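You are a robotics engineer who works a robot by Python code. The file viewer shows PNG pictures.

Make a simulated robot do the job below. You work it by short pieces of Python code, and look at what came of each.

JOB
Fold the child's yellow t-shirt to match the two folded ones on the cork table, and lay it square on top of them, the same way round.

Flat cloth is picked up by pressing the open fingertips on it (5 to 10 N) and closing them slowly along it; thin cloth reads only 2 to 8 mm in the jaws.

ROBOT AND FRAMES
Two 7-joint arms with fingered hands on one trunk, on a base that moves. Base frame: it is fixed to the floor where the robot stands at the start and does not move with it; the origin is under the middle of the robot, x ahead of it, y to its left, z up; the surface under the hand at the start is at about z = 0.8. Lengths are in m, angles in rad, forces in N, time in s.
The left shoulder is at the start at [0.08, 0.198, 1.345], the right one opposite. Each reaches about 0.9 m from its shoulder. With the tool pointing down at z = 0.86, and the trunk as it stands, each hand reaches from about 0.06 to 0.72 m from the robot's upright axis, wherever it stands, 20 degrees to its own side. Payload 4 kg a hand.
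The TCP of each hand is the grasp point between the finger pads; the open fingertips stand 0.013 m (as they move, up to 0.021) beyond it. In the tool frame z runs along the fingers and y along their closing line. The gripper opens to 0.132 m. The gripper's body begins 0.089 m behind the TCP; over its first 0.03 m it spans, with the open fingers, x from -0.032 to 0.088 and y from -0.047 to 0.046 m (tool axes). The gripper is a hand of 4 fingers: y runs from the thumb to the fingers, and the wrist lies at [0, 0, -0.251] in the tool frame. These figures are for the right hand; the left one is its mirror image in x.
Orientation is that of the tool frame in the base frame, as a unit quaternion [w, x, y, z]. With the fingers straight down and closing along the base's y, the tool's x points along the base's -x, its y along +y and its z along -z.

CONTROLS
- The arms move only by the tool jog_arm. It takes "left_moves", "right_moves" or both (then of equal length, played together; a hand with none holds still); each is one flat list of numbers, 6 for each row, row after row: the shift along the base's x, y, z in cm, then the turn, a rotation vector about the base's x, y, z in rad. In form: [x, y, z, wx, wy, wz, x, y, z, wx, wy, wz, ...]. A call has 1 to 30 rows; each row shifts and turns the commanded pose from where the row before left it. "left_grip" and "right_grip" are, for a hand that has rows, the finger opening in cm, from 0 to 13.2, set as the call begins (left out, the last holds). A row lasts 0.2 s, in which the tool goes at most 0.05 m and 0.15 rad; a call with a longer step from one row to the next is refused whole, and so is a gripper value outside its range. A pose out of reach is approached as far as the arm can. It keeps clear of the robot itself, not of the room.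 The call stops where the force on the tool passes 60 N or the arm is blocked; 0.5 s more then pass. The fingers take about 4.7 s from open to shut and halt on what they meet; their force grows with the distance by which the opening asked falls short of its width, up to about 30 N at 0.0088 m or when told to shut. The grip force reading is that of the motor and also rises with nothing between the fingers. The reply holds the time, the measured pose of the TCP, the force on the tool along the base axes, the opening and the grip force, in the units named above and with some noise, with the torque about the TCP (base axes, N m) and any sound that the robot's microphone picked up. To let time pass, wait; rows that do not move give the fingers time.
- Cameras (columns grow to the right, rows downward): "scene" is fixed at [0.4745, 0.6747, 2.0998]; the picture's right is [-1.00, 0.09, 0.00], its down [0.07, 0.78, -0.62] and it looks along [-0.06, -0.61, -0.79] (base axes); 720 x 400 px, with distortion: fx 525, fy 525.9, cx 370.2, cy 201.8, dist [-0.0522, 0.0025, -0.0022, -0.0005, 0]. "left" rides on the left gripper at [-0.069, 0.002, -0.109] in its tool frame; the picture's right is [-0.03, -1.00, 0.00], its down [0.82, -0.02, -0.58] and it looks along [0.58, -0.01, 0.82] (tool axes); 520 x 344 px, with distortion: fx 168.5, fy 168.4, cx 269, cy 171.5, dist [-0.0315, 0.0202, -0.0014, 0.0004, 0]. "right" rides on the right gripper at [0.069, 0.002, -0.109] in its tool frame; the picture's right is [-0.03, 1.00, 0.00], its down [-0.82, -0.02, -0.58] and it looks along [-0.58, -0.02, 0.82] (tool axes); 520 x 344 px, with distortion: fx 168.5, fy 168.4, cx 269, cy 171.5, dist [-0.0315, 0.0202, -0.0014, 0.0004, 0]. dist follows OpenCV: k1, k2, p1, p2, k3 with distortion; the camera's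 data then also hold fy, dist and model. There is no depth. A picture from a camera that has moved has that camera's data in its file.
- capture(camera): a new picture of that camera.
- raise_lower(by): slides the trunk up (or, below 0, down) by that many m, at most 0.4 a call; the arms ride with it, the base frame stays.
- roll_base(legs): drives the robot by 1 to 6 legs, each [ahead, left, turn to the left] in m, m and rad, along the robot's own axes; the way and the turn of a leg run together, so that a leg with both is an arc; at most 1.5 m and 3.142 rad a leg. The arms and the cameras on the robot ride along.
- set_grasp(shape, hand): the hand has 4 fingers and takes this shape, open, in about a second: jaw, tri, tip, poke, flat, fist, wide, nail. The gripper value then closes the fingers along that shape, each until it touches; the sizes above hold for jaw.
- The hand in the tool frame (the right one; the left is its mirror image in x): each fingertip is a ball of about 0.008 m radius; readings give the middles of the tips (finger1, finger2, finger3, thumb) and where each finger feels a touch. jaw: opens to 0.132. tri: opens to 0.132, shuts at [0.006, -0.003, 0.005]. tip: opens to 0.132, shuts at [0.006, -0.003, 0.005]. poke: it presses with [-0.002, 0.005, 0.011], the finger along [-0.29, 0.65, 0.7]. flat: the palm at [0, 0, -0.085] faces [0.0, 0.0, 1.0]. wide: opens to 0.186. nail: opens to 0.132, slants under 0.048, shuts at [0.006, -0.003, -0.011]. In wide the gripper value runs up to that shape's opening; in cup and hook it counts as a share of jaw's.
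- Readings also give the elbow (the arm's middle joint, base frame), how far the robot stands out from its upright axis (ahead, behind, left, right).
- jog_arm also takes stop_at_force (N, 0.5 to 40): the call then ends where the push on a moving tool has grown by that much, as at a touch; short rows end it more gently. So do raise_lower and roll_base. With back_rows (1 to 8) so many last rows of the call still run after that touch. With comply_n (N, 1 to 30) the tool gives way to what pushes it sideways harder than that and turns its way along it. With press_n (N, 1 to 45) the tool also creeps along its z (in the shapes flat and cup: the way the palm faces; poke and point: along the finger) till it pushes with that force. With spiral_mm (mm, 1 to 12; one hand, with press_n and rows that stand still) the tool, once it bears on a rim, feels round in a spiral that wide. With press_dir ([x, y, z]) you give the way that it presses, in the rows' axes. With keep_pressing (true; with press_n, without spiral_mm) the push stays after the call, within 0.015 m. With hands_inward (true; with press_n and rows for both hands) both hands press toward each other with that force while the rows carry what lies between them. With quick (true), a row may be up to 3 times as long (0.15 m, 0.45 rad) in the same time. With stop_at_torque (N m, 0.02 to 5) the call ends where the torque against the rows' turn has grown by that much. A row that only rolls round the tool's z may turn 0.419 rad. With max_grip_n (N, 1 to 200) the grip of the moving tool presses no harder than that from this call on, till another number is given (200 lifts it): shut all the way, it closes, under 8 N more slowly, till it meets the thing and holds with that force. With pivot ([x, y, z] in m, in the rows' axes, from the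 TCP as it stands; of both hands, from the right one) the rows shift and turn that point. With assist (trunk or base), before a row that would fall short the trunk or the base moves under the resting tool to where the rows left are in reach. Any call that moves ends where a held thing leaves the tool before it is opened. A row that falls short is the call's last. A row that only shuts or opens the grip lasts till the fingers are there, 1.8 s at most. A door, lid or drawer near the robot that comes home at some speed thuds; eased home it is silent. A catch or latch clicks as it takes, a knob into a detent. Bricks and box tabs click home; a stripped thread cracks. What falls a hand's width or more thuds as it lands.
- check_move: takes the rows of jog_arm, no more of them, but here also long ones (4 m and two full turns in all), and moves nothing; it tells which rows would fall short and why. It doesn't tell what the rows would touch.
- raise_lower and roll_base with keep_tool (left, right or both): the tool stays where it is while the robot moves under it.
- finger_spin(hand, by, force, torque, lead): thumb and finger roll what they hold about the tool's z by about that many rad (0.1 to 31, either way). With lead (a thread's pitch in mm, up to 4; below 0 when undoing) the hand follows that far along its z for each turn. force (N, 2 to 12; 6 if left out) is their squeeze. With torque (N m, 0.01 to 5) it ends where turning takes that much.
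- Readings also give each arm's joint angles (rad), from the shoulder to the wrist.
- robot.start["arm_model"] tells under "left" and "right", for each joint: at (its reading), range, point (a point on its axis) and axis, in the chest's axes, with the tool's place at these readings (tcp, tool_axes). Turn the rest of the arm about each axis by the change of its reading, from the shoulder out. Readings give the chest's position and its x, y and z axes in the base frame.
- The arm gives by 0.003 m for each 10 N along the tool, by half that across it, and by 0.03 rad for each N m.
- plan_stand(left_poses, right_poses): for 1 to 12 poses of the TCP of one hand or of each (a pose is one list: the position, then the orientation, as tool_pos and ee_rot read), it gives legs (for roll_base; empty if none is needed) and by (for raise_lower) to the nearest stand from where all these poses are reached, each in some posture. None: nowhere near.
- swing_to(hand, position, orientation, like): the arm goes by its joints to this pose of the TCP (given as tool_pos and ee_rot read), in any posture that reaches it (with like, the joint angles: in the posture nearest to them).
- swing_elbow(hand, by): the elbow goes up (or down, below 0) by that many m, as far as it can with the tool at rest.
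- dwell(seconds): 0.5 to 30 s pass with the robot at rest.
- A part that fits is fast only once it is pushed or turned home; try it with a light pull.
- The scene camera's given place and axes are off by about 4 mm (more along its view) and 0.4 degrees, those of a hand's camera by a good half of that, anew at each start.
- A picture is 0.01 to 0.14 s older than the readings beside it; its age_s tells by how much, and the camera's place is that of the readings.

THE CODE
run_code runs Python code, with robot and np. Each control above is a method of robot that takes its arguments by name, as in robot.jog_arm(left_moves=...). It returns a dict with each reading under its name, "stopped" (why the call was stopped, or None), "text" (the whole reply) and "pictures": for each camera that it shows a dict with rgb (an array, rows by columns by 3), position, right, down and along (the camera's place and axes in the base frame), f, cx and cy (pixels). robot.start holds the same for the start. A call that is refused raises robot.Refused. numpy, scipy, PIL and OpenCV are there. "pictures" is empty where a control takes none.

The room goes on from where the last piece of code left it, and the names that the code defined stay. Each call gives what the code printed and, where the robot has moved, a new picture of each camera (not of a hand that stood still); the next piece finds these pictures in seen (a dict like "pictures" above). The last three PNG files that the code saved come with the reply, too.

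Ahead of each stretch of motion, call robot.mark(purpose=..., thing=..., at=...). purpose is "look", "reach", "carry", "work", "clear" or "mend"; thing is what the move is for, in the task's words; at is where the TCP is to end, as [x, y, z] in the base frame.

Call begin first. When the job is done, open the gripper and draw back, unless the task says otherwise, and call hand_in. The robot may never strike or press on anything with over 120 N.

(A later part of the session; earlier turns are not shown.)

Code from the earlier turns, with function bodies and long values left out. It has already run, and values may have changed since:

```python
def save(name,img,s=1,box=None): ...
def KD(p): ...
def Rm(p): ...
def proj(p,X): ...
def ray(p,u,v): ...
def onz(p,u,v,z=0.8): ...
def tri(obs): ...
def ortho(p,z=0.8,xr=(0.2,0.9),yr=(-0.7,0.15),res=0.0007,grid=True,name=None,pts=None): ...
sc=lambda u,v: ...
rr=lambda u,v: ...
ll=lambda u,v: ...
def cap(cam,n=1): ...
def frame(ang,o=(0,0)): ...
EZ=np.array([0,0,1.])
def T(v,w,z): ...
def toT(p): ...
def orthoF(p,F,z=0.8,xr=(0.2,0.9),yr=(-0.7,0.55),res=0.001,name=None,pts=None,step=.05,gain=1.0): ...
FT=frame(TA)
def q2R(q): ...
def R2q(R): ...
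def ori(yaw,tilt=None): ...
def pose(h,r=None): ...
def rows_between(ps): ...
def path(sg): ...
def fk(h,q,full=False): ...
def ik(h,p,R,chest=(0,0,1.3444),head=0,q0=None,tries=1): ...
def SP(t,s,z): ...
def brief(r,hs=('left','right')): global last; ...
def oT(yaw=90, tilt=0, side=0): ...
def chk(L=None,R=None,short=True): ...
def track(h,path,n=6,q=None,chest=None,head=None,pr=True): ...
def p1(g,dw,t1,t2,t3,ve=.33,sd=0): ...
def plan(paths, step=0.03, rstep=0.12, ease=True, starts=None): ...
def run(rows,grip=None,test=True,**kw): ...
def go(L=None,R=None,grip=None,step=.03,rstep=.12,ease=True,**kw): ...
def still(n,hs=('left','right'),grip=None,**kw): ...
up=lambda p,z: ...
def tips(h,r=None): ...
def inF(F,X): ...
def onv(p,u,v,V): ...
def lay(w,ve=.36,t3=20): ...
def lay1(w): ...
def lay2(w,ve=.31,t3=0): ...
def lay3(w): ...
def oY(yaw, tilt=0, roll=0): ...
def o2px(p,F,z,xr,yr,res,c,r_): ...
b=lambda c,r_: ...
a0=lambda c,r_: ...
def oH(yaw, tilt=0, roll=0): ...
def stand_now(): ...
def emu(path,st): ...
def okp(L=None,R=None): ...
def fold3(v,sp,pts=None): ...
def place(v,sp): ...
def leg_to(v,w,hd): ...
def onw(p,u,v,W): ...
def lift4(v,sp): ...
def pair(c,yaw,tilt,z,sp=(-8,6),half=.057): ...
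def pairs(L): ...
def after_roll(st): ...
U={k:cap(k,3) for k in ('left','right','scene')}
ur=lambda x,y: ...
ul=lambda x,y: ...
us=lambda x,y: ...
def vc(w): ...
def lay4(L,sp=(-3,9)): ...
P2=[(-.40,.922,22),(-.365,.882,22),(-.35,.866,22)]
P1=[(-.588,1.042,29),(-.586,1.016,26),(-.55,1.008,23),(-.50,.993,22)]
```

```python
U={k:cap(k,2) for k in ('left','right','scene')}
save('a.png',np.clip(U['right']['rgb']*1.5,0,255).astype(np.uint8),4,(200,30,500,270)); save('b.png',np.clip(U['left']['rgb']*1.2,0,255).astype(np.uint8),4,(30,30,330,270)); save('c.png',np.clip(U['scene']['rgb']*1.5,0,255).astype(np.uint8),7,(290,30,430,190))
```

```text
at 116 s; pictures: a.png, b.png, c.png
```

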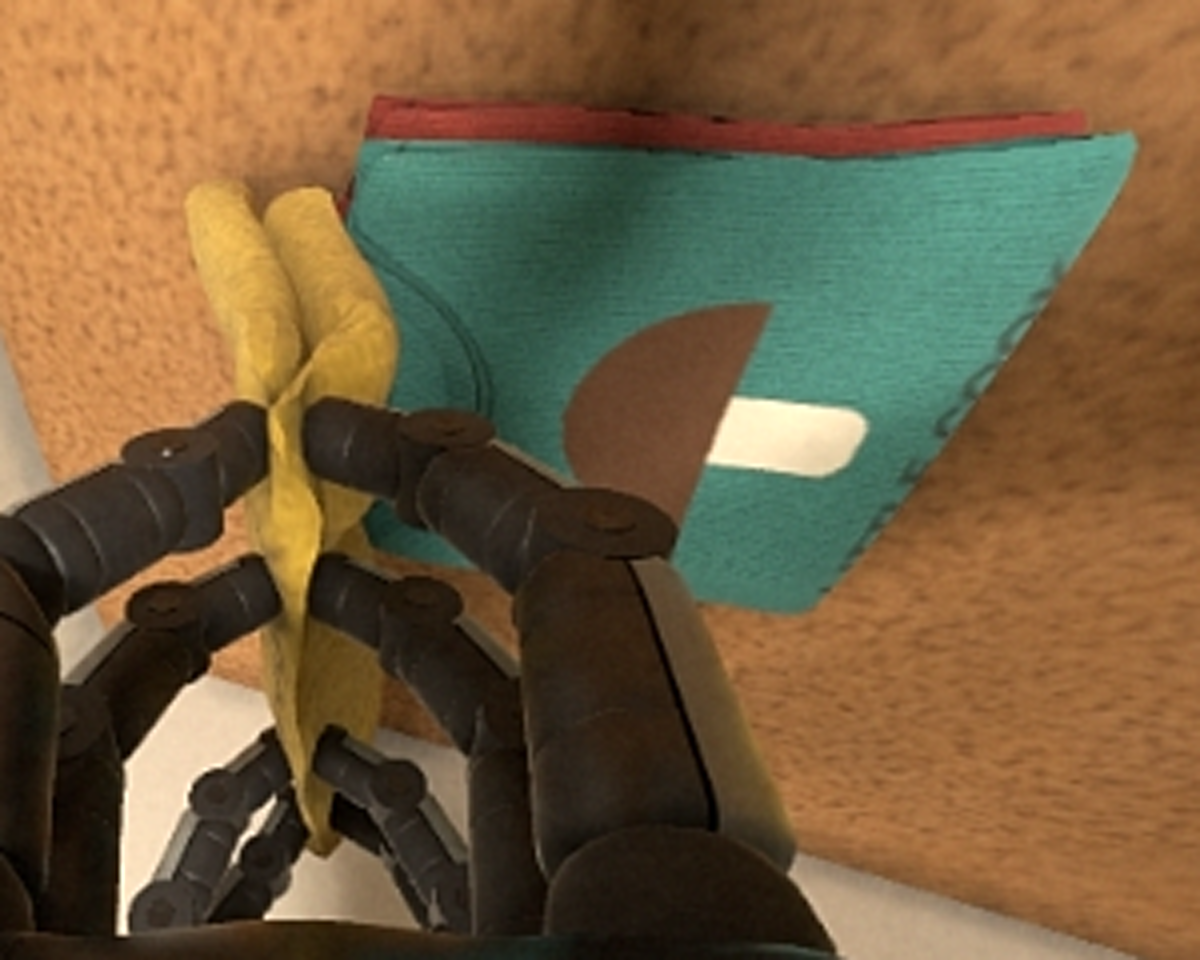

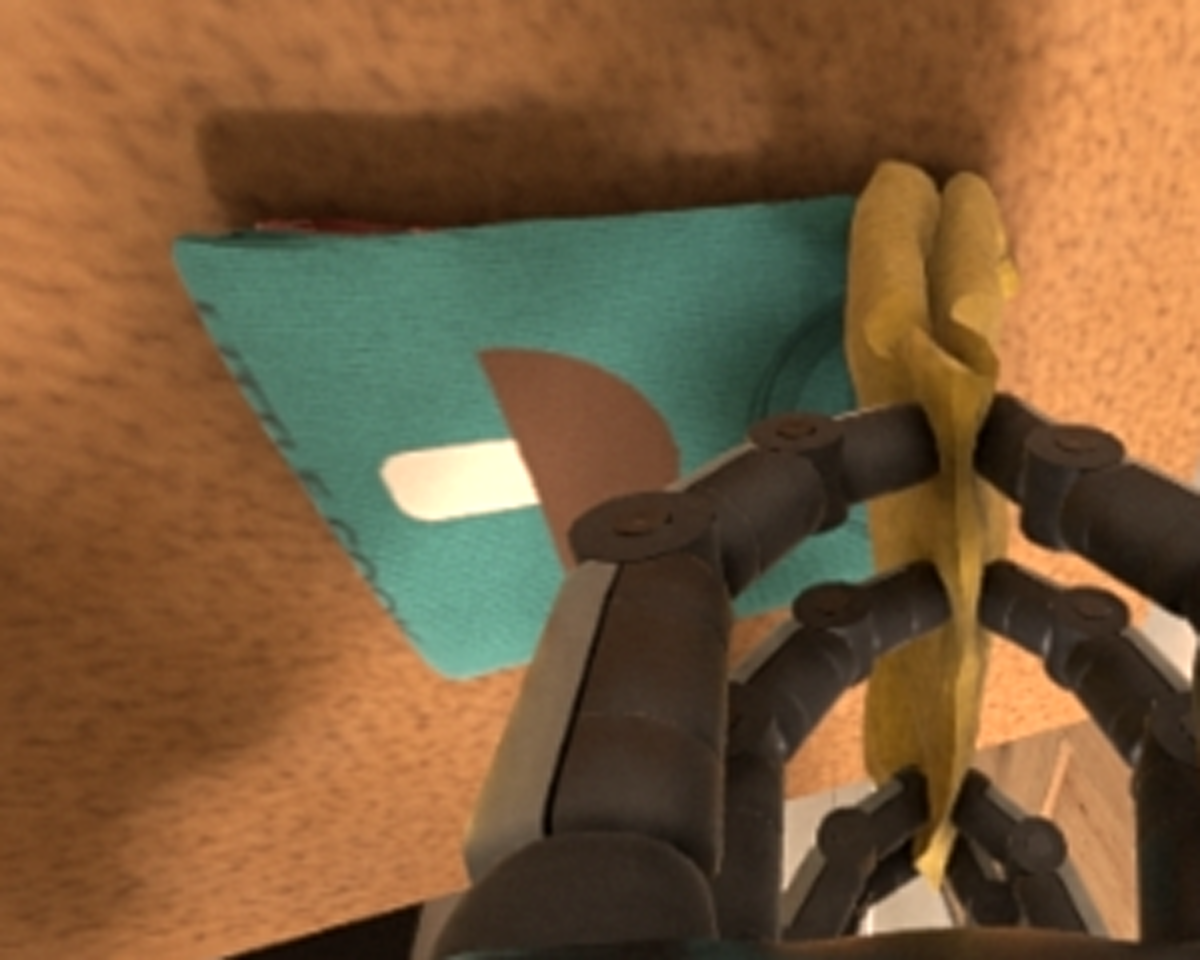

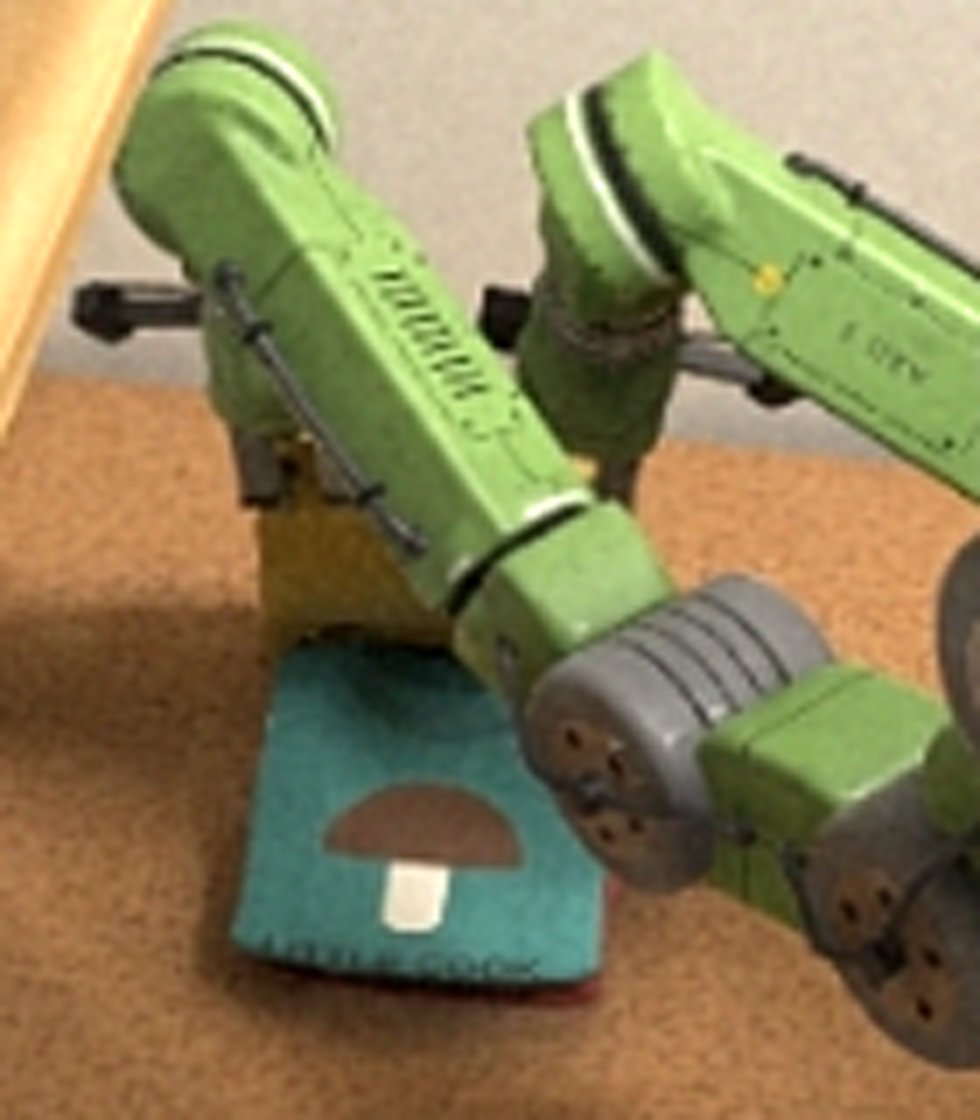

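```python
for z in (.81,.83,.86):
    print(z,'hem far',toT(onz(*ul(890,162),z)).round(3),'collar far',toT(onz(*ul(965,173),z)).round(3),'hem near',toT(onz(*ur(305,188),z)).round(3),'collar near',toT(onz(*ur(215,182),z)).round(3))
print('scene far edge',[toT(onw(*us(u,v),W)).round(3) for u,v,W in ((262,520,-.51),(266,650,-.54))])
print(toT(U['left']['position']).round(3),toT(U['right']['position']).round(3))
```

```text
0.81 hem far [ 0.642 -0.542  0.81 ] collar far [ 0.639 -0.573  0.81 ] hem near [ 0.48  -0.563  0.81 ] collar near [ 0.48  -0.602  0.81 ]
0.83 hem far [ 0.644 -0.535  0.83 ] collar far [ 0.642 -0.564  0.83 ] hem near [ 0.475 -0.556  0.83 ] collar near [ 0.474 -0.592  0.83 ]
0.86 hem far [ 0.648 -0.526  0.86 ] collar far [ 0.646 -0.551  0.86 ] hem near [ 0.466 -0.545  0.86 ] collar near [ 0.466 -0.576  0.86 ]
scene far edge [array([ 0.646, -0.51 ,  0.929]), array([ 0.658, -0.54 ,  0.816])]
[ 0.675 -0.451  1.09 ] [ 0.403 -0.463  1.082]
at 116 s; pictures: none, as the robot has not moved
```

```python
def lay5(L):
    Lp=[];Rp=[]
    for w,z,t,dv,dz,yaw,sp in L:
        l,r_=pair((vc(w)+dv,w),yaw,t,z,sp); Lp.append((l[0]-dz*EZ,l[1])); Rp.append((r_[0]+dz*EZ,r_[1]))
    return Lp,Rp
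Pa=lay5([(-.47,.99,22,-.010,.003,1.5,(-5,6)),(-.425,.95,22,-.008,.002,0.5,(-4,6))])
print(okp(*Pa))
r=go(*Pa,step=.012,rstep=.06)
```

```text
ok
t 118.4 stopped None base [-0.0092, -0.1326, -1.116] chest [-0.0029, -0.1299, 1.3403]
  left T [ 0.5906 -0.4237  0.9479] F [-2.2, -1.1, -1.5] w 0.0005 g 29.9 q [0.229, 0.106, 0.761, 1.121, 2.688, 2.243, -1.613]
  right T [ 0.4778 -0.4253  0.9513] F [2.7, 0.3, 4.3] w 0.0 g 29.3 q [-0.827, 0.398, 0.524, 1.002, 1.96, 2.231, 0.639]
at 119 s; pictures: scene, right, left
```

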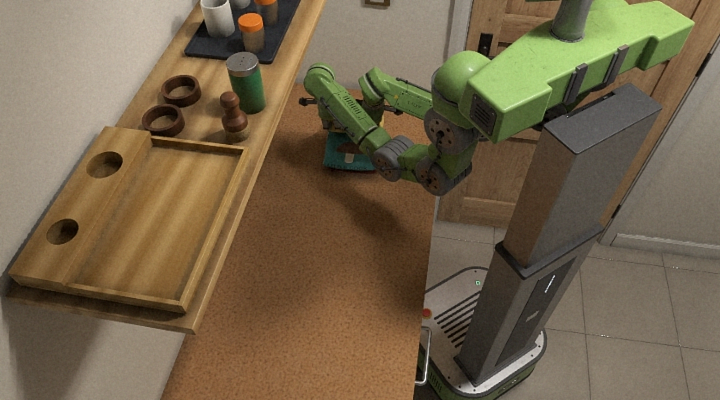

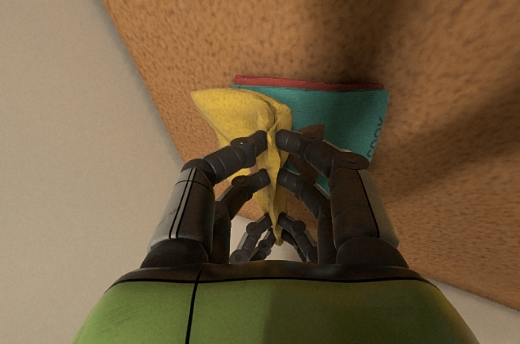

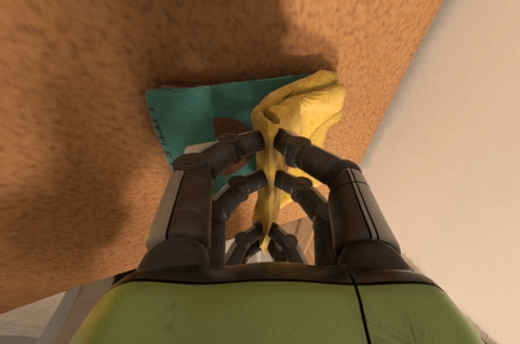

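```python
U=dict(seen)
orthoF(U['right'],FT,0.845,(0.42,0.68),(-0.62,-0.3),0.0003,'a.png',gain=1.3,step=.02)
orthoF(U['left'],FT,0.845,(0.42,0.68),(-0.62,-0.3),0.0003,'b.png',gain=1.2,step=.02)
```

```text
at 119 s; pictures: a.png, b.png
```

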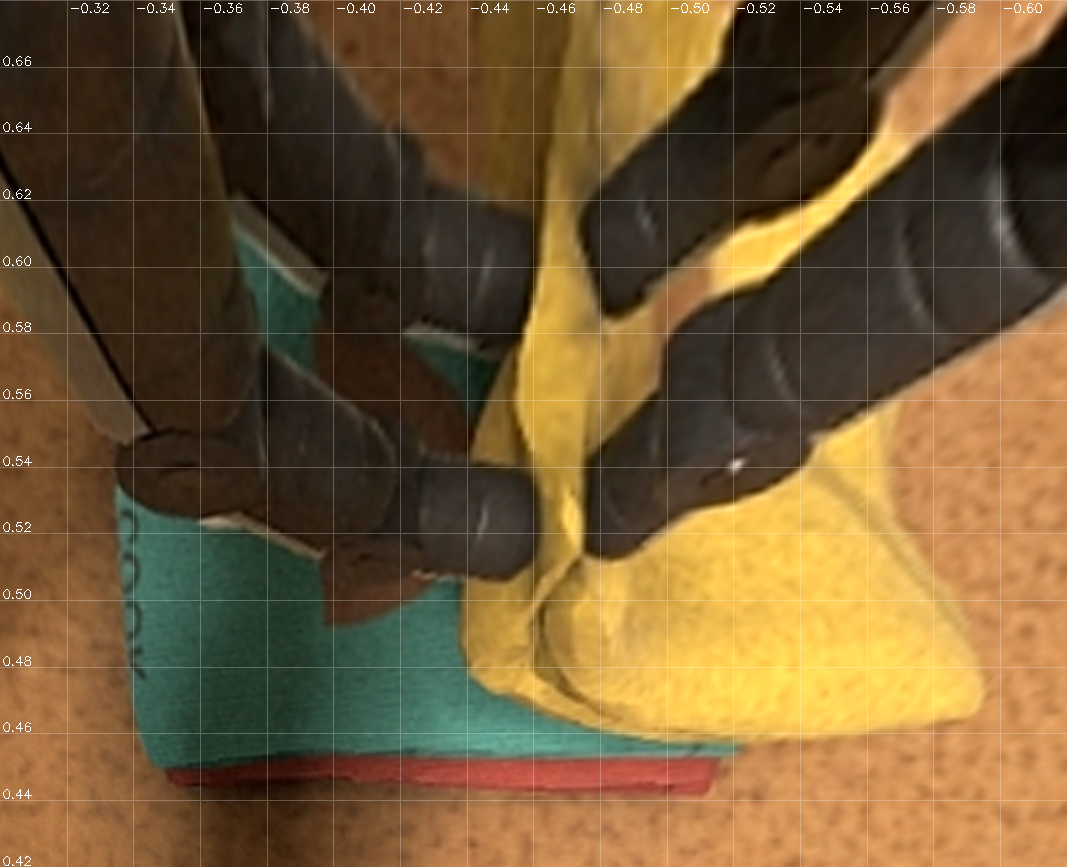

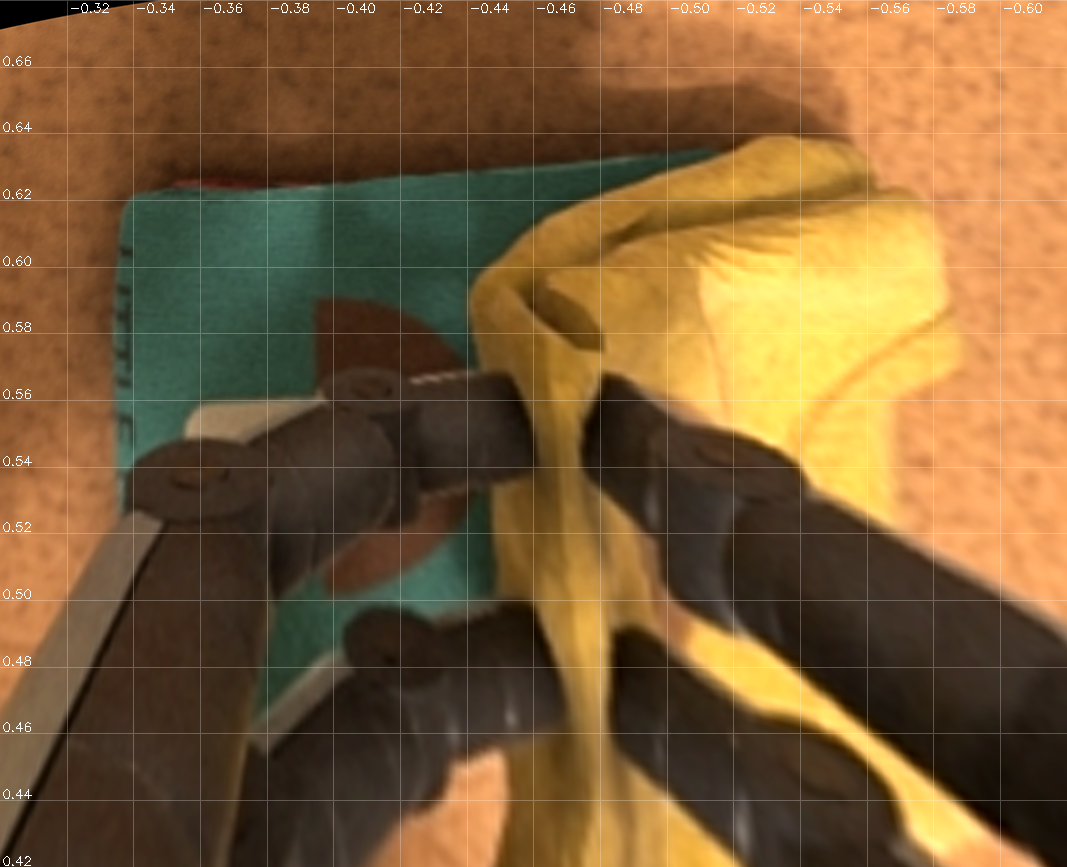

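```python
Pb=lay5([(-.385,.91,22,-.004,.001,1.5,(-4,6)),(-.359,.879,22,-.002,0,2.5,(-4,5)),(-.348,.863,22,-.001,0,2.5,(-4,5))])
print(okp(*Pb))
r=go(*Pb,step=.012,rstep=.06)
```

```text
ok
t 122.0 stopped None base [-0.0092, -0.1327, -1.116] chest [-0.0043, -0.1292, 1.3405]
  left T [ 0.5944 -0.3469  0.865 ] F [-3.3, -0.9, 4.2] w 0.0005 g 30.0 q [0.384, -0.047, 0.668, 1.203, 2.819, 2.059, -1.667]
  right T [ 0.48   -0.3514  0.865 ] F [3.4, -2.1, 8.2] w 0.0 g 29.5 q [-0.97, 0.48, 0.298, 0.911, 2.087, 1.99, 0.967]
at 122 s; pictures: scene, right, left
```

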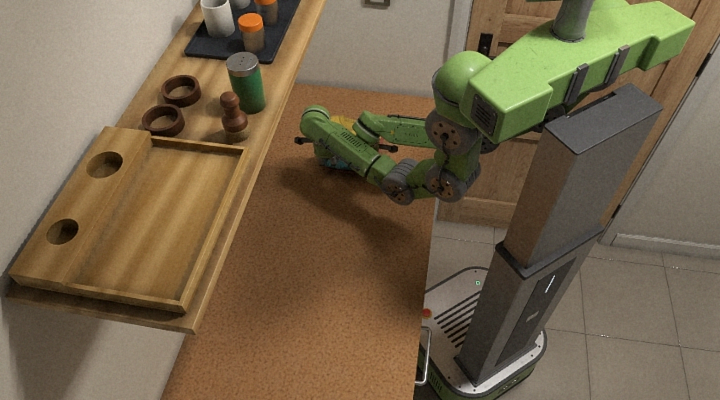

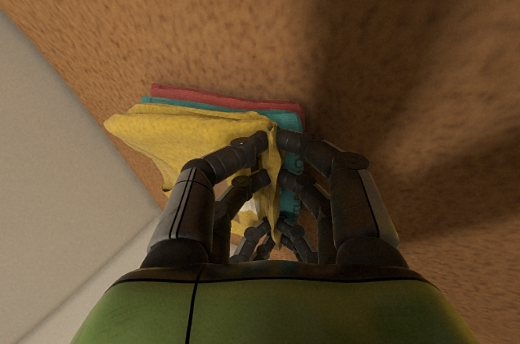

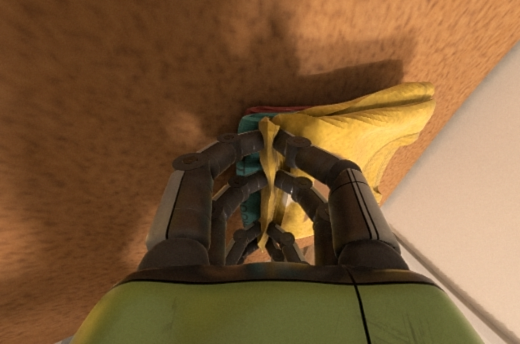

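```python
U=dict(seen)
orthoF(U['right'],FT,0.85,(0.42,0.68),(-0.62,-0.28),0.0003,'a.png',gain=1.3,step=.02)
orthoF(U['left'],FT,0.85,(0.42,0.68),(-0.62,-0.28),0.0003,'b.png',gain=1.2,step=.02)
print(inF(FT,tips('left')).round(4),inF(FT,tips('right')).round(4))
```

```text
[[ 0.6109 -0.3374  0.8556]
 [ 0.5753 -0.3423  0.8591]
 [ 0.5771 -0.3577  0.8647]
 [ 0.6138 -0.3532  0.861 ]] [[ 0.462  -0.3447  0.8566]
 [ 0.4988 -0.3429  0.8567]
 [ 0.4979 -0.3584  0.8647]
 [ 0.4639 -0.3607  0.861 ]]
at 122 s; pictures: a.png, b.png
```

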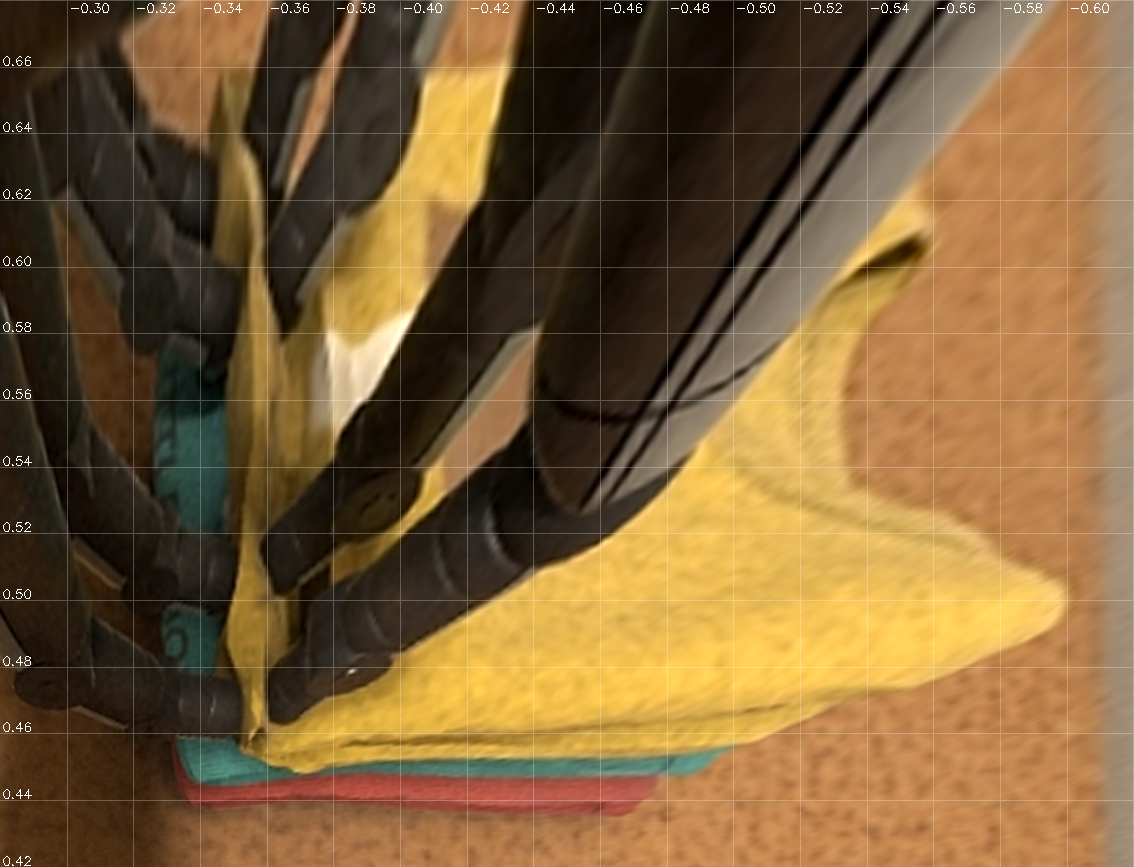

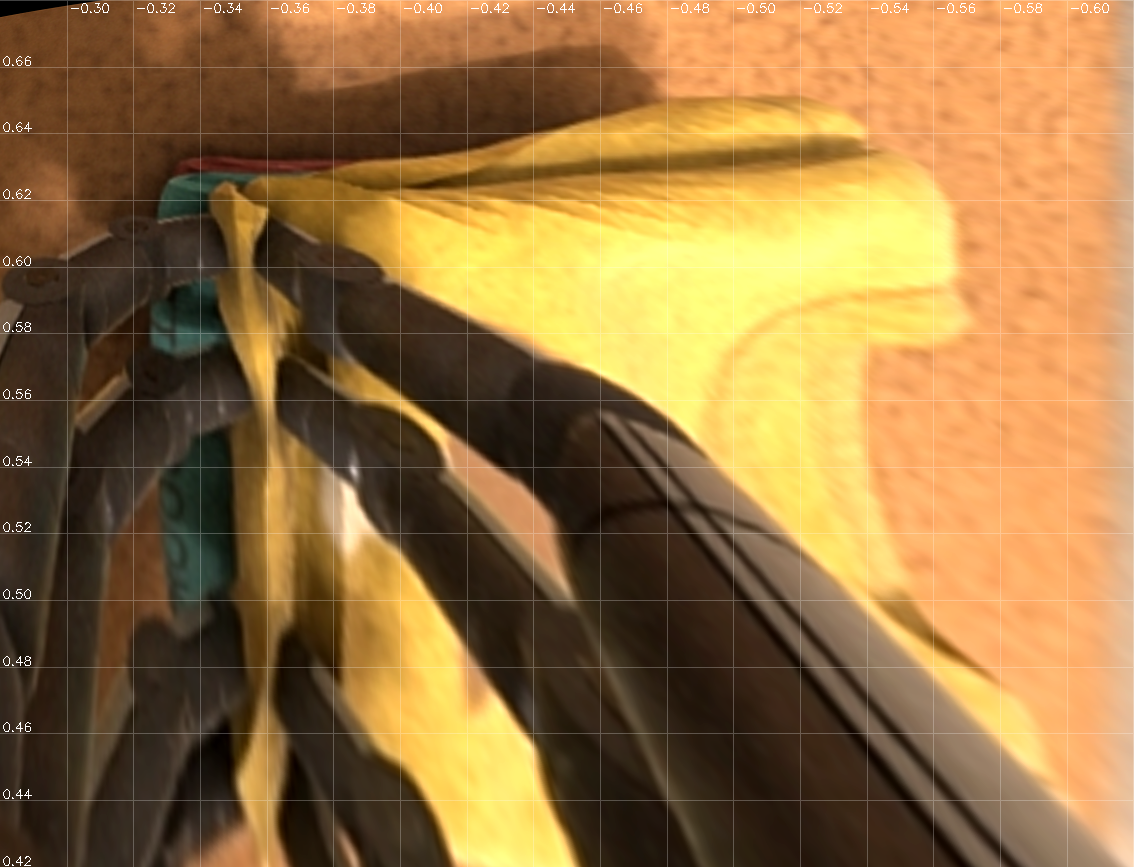

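```python
U={k:cap(k,3) for k in ('left','right','scene')}
save('a.png',np.clip(U['right']['rgb']*1.4,0,255).astype(np.uint8),6,(90,65,310,225)); save('b.png',np.clip(U['left']['rgb']*1.0,0,255).astype(np.uint8),6,(230,65,450,225))
ro=lambda cam,c,r_:(U[cam],*o2px(U[cam],FT,.85,(0.42,0.68),(-0.62,-0.28),.0003,c,r_))
for n,ob in dict(near_tip=[ro('right',1066,600),ro('left',1040,760)],far_tip=[ro('right',930,240),ro('left',968,325)],neckback=[ro('right',843,420),ro('left',865,420)]).items():
    X,e=tri(ob); print(n,toT(X).round(4),e)
save('c.png',np.clip(U['scene']['rgb']*1.5,0,255).astype(np.uint8),8,(290,85,410,185))
```

```text
near_tip [ 0.4833 -0.5506  0.8672] [array([ 1.6, -0.4]), array([0.9, 0.5])]
far_tip [ 0.5918 -0.5404  0.8603] [array([-1.2,  0.6]), array([-1.8, -0.6])]
neckback [ 0.5555 -0.5357  0.8502] [array([-1. ,  0.4]), array([-1.1, -0.4])]
at 122 s; pictures: a.png, b.png, c.png
```

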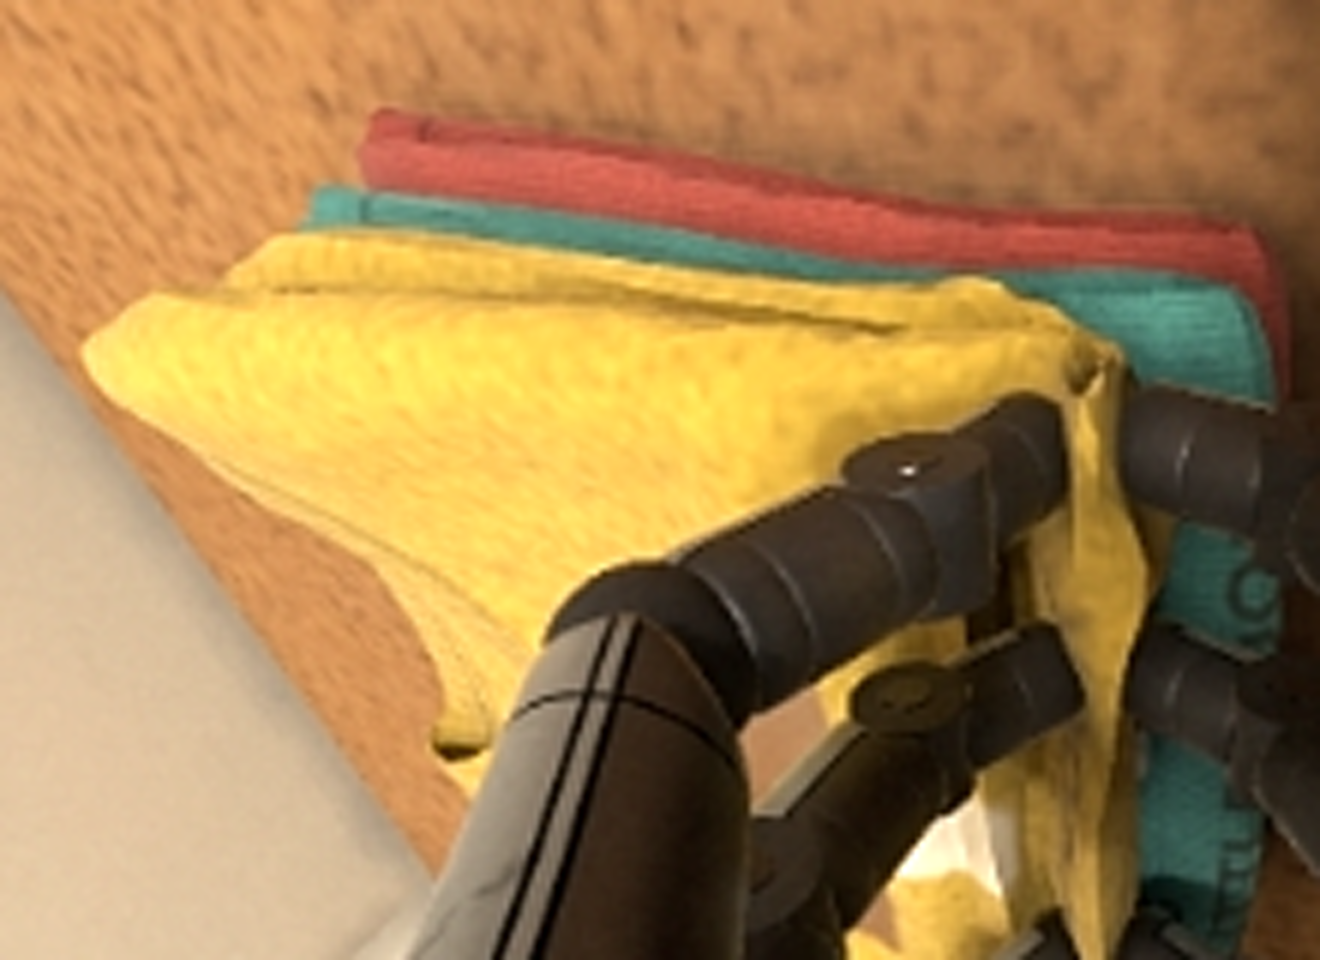

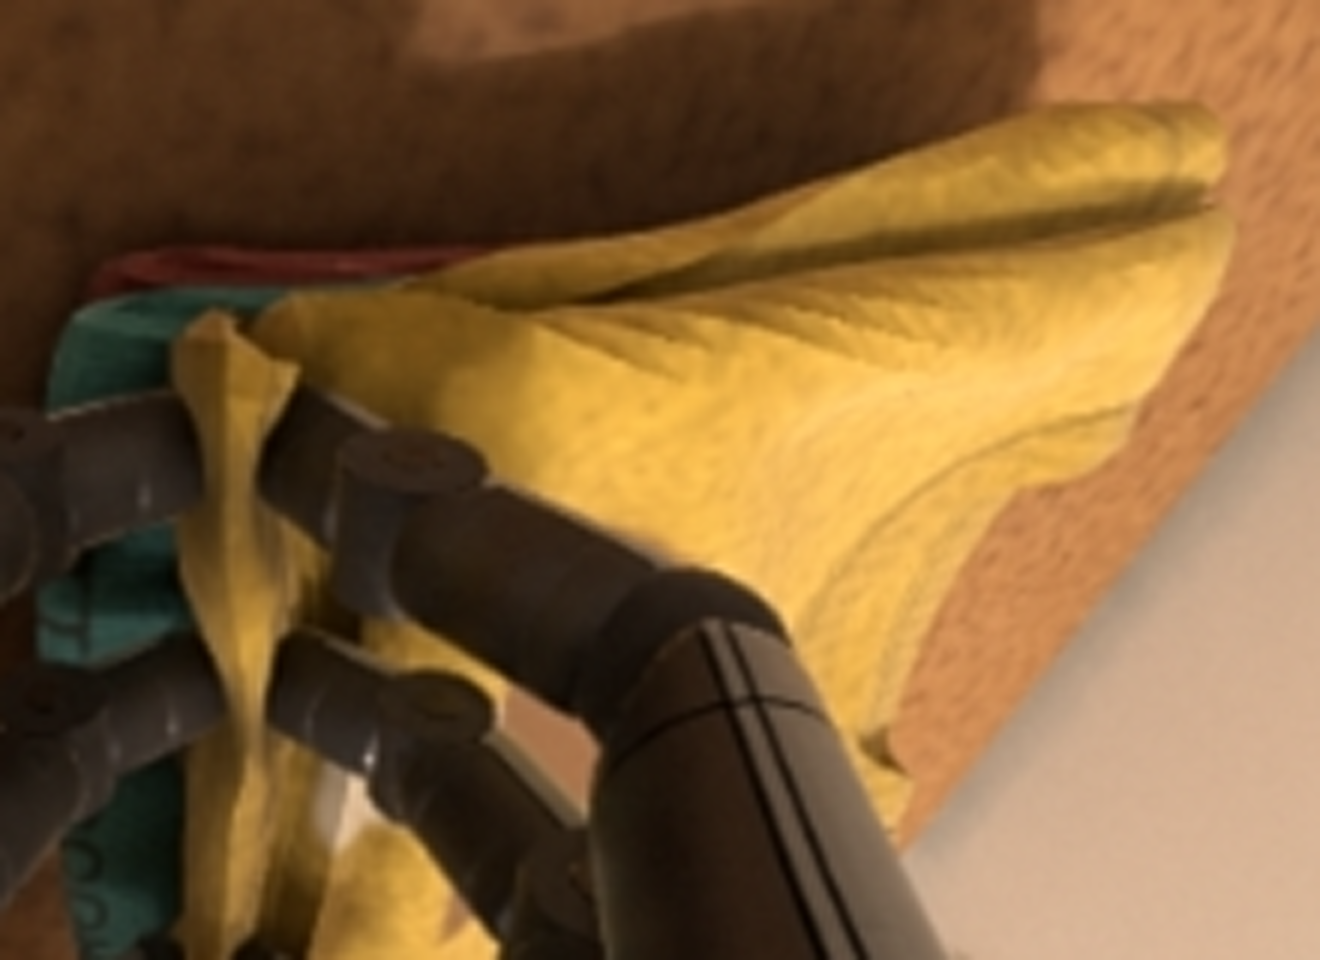

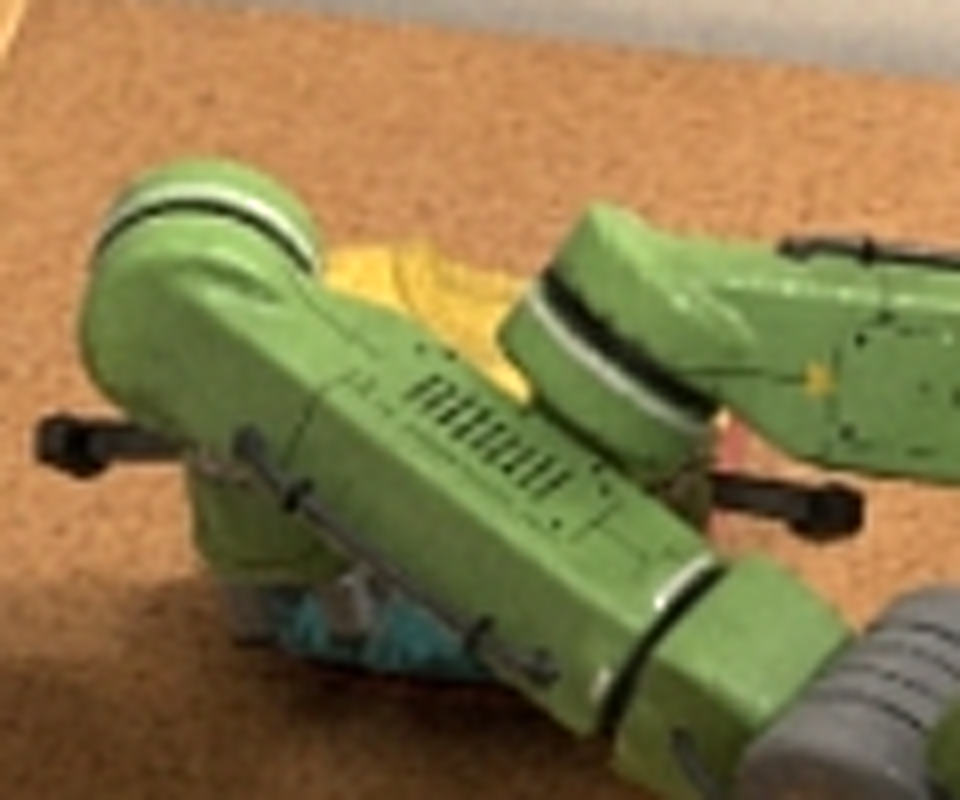

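```python
robot.mark(purpose='clear',thing="folded yellow t-shirt, let go on the stack",at=[float(x) for x in T(.48,-.335,.96)])
o1=plan(dict(zip(('left','right'),lay5([(-.343,.872,18,-.001,0,2.5,(-4,5))]))),step=.002,rstep=.012,ease=False)
st1={h:x[-1] for h,x in zip(('left','right'),lay5([(-.343,.872,18,-.001,0,2.5,(-4,5))]))}
o2=plan(dict(zip(('left','right'),lay5([(-.338,.90,16,-.001,0,2.5,(-4,5)),(-.335,.96,16,-.001,0,2.5,(-4,6))]))),step=.018,starts=st1)
print(len(o1['left']),len(o2['left']))
r=run({h:np.r_[o1[h],o2[h]] for h in o1},grip=3.6)
```

```text
7 7
t 125.3 stopped None base [-0.0092, -0.1326, -1.116] chest [-0.0029, -0.1295, 1.3403]
  left T [ 0.5953 -0.3314  0.9577] F [-1.1, 1.7, -1.0] w 0.0348 g 0.1 q [0.365, -0.075, 0.965, 1.145, 2.443, 2.51, -1.892]
  right T [ 0.4806 -0.3371  0.9589] F [4.4, 0.3, 0.9] w 0.0348 g 0.1 q [-0.949, 0.41, 0.552, 0.993, 1.974, 2.342, 0.665]
at 125 s; pictures: scene, right, left
```

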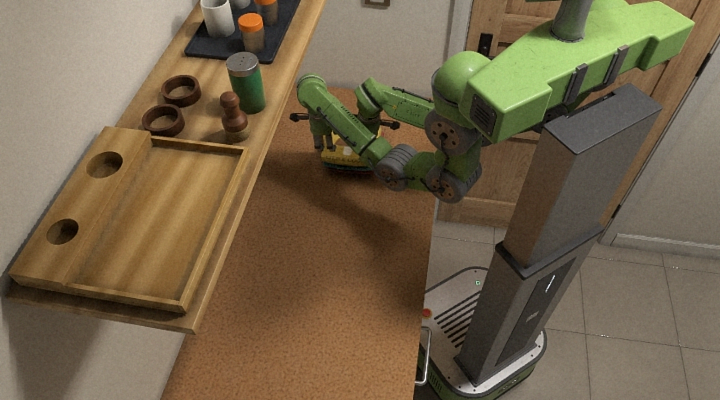

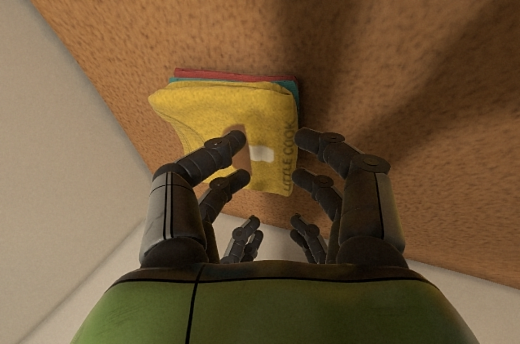

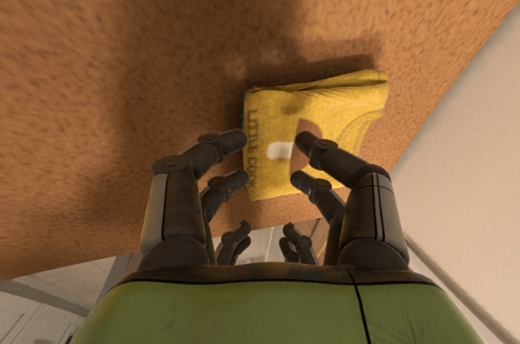

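```python
V={k:cap(k,3) for k in ('left','right','scene')}
save('a.png',np.clip(V['right']['rgb']*1.3,0,255).astype(np.uint8),6,(130,60,350,220)); save('b.png',np.clip(V['left']['rgb']*1.0,0,255).astype(np.uint8),6,(190,55,410,215))
save('c.png',np.clip(V['scene']['rgb']*1.5,0,255).astype(np.uint8),8,(290,85,410,185))
```

```text
at 125 s; pictures: a.png, b.png, c.png
```

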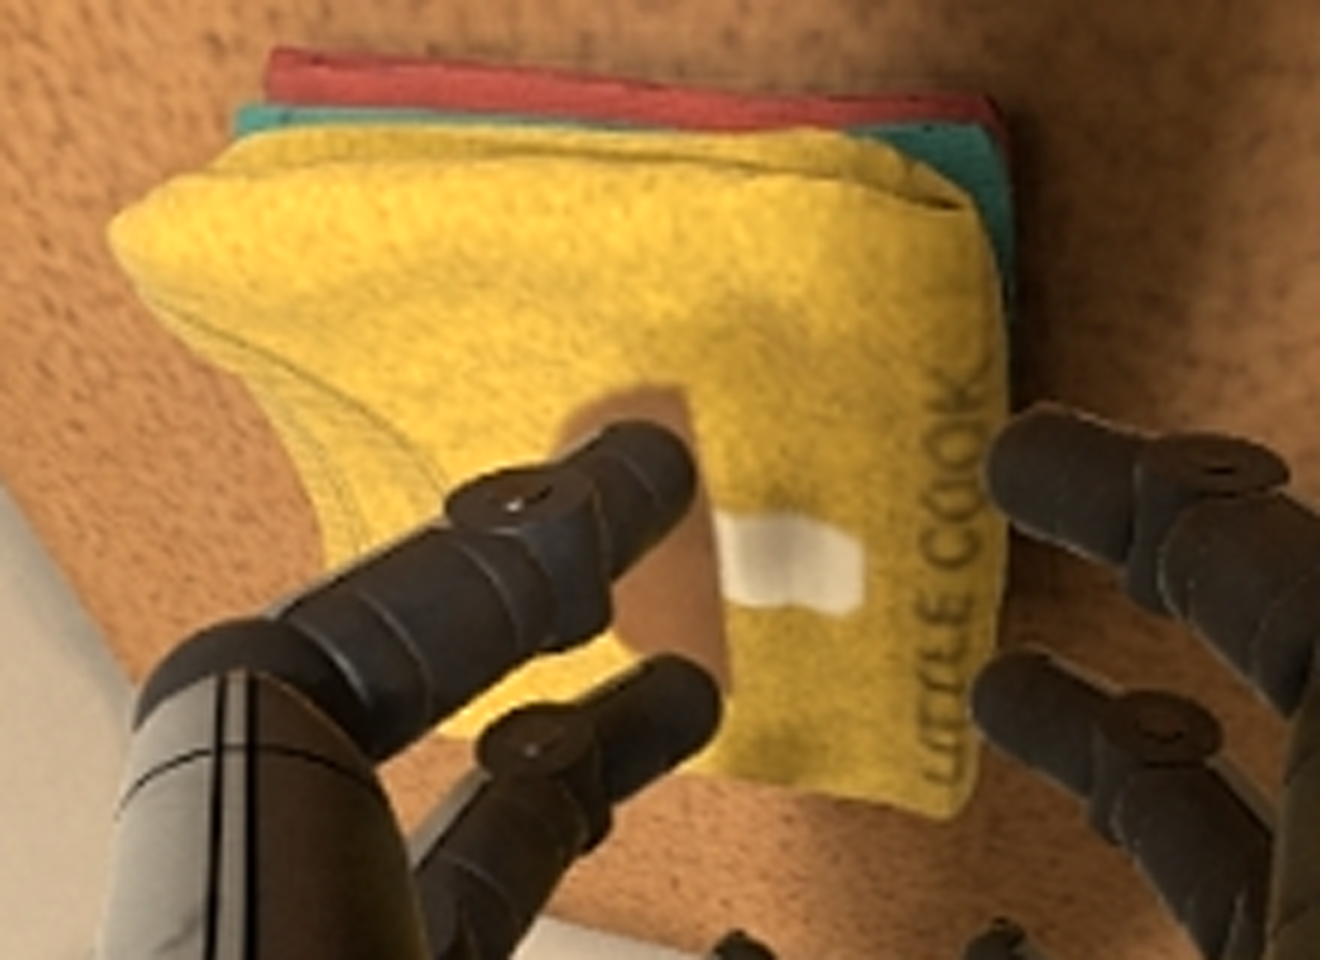

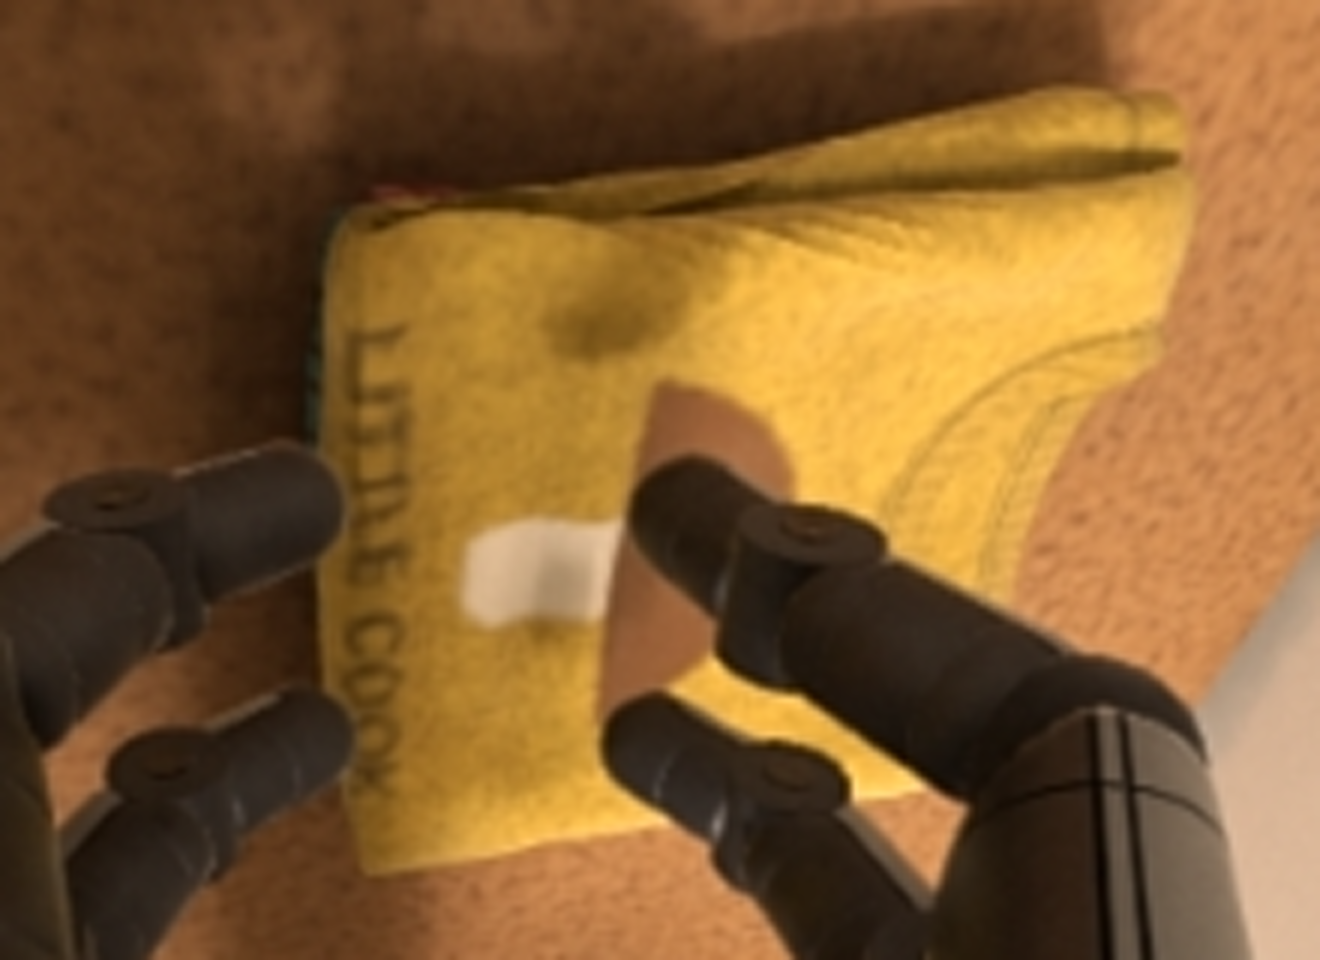

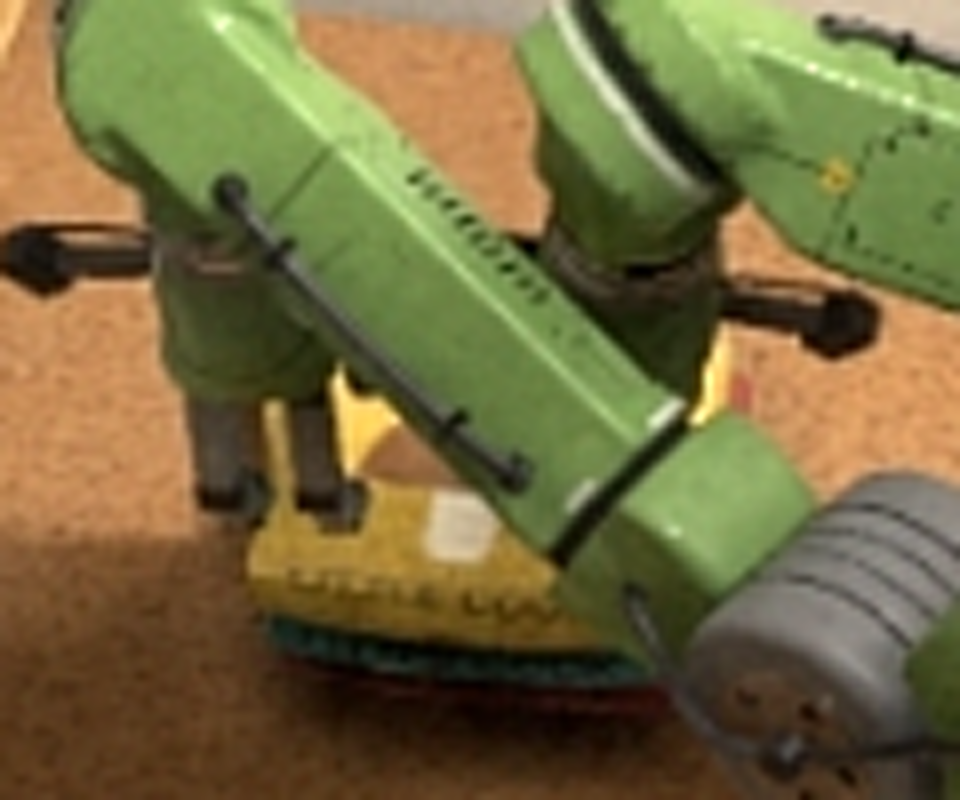

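```python
vr_=lambda x,y:(V['right'],130+(x+.5)/6-.5,60+(y+.5)/6-.5); vl_=lambda x,y:(V['left'],190+(x+.5)/6-.5,55+(y+.5)/6-.5)
for n,ob in dict(stem_far=[vr_(858,612),vl_(470,538)],stem_near=[vr_(860,540),vl_(472,622)],cap_far=[vr_(733,695),vl_(660,380)],cap_near=[vr_(686,385),vl_(600,725)],L=[vr_(958,780),vl_(350,335)],K=[vr_(960,370),vl_(378,795)],corner_far=[vr_(950,815),vl_(365,222)],corner_near=[vr_(970,205),vl_(370,872)],neckback=[vr_(310,500),vl_(1022,560)]).items():
    X,e=tri(ob); print(n,toT(X).round(4),e)
orthoF(V['right'],FT,0.858,(0.42,0.68),(-0.60,-0.28),0.0003,'a.png',gain=1.2,step=.02)
orthoF(V['left'],FT,0.858,(0.42,0.68),(-0.60,-0.28),0.0003,'b.png',gain=1.0,step=.02)
```

```text
stem_far [ 0.557  -0.3605  0.8646] [array([-0.1,  0. ]), array([-0.1, -0. ])]
stem_near [ 0.5348 -0.3612  0.8658] [array([-1.1,  0.1]), array([-1.1, -0. ])]
cap_far [ 0.5939 -0.3979  0.8657] [array([-0.8,  0.2]), array([-1.1, -0.1])]
cap_near [ 0.4994 -0.3998  0.8684] [array([-1.1,  0.2]), array([-0.9, -0.1])]
L [ 0.6051 -0.3312  0.8699] [array([-0.2, -0. ]), array([-0.3, -0. ])]
K [ 0.487  -0.339   0.8721] [array([-0.8,  0. ]), array([-0.6,  0. ])]
corner_far [ 0.6241 -0.3335  0.8667] [array([-0.6, -0. ]), array([-0.9, -0. ])]
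corner_near [ 0.4566 -0.3387  0.8713] [array([-0.1,  0. ]), array([-0.1,  0. ])]
neckback [ 0.5448 -0.514   0.8719] [array([-1.1,  0.4]), array([-1.1, -0.3])]
at 125 s; pictures: a.png, b.png
```

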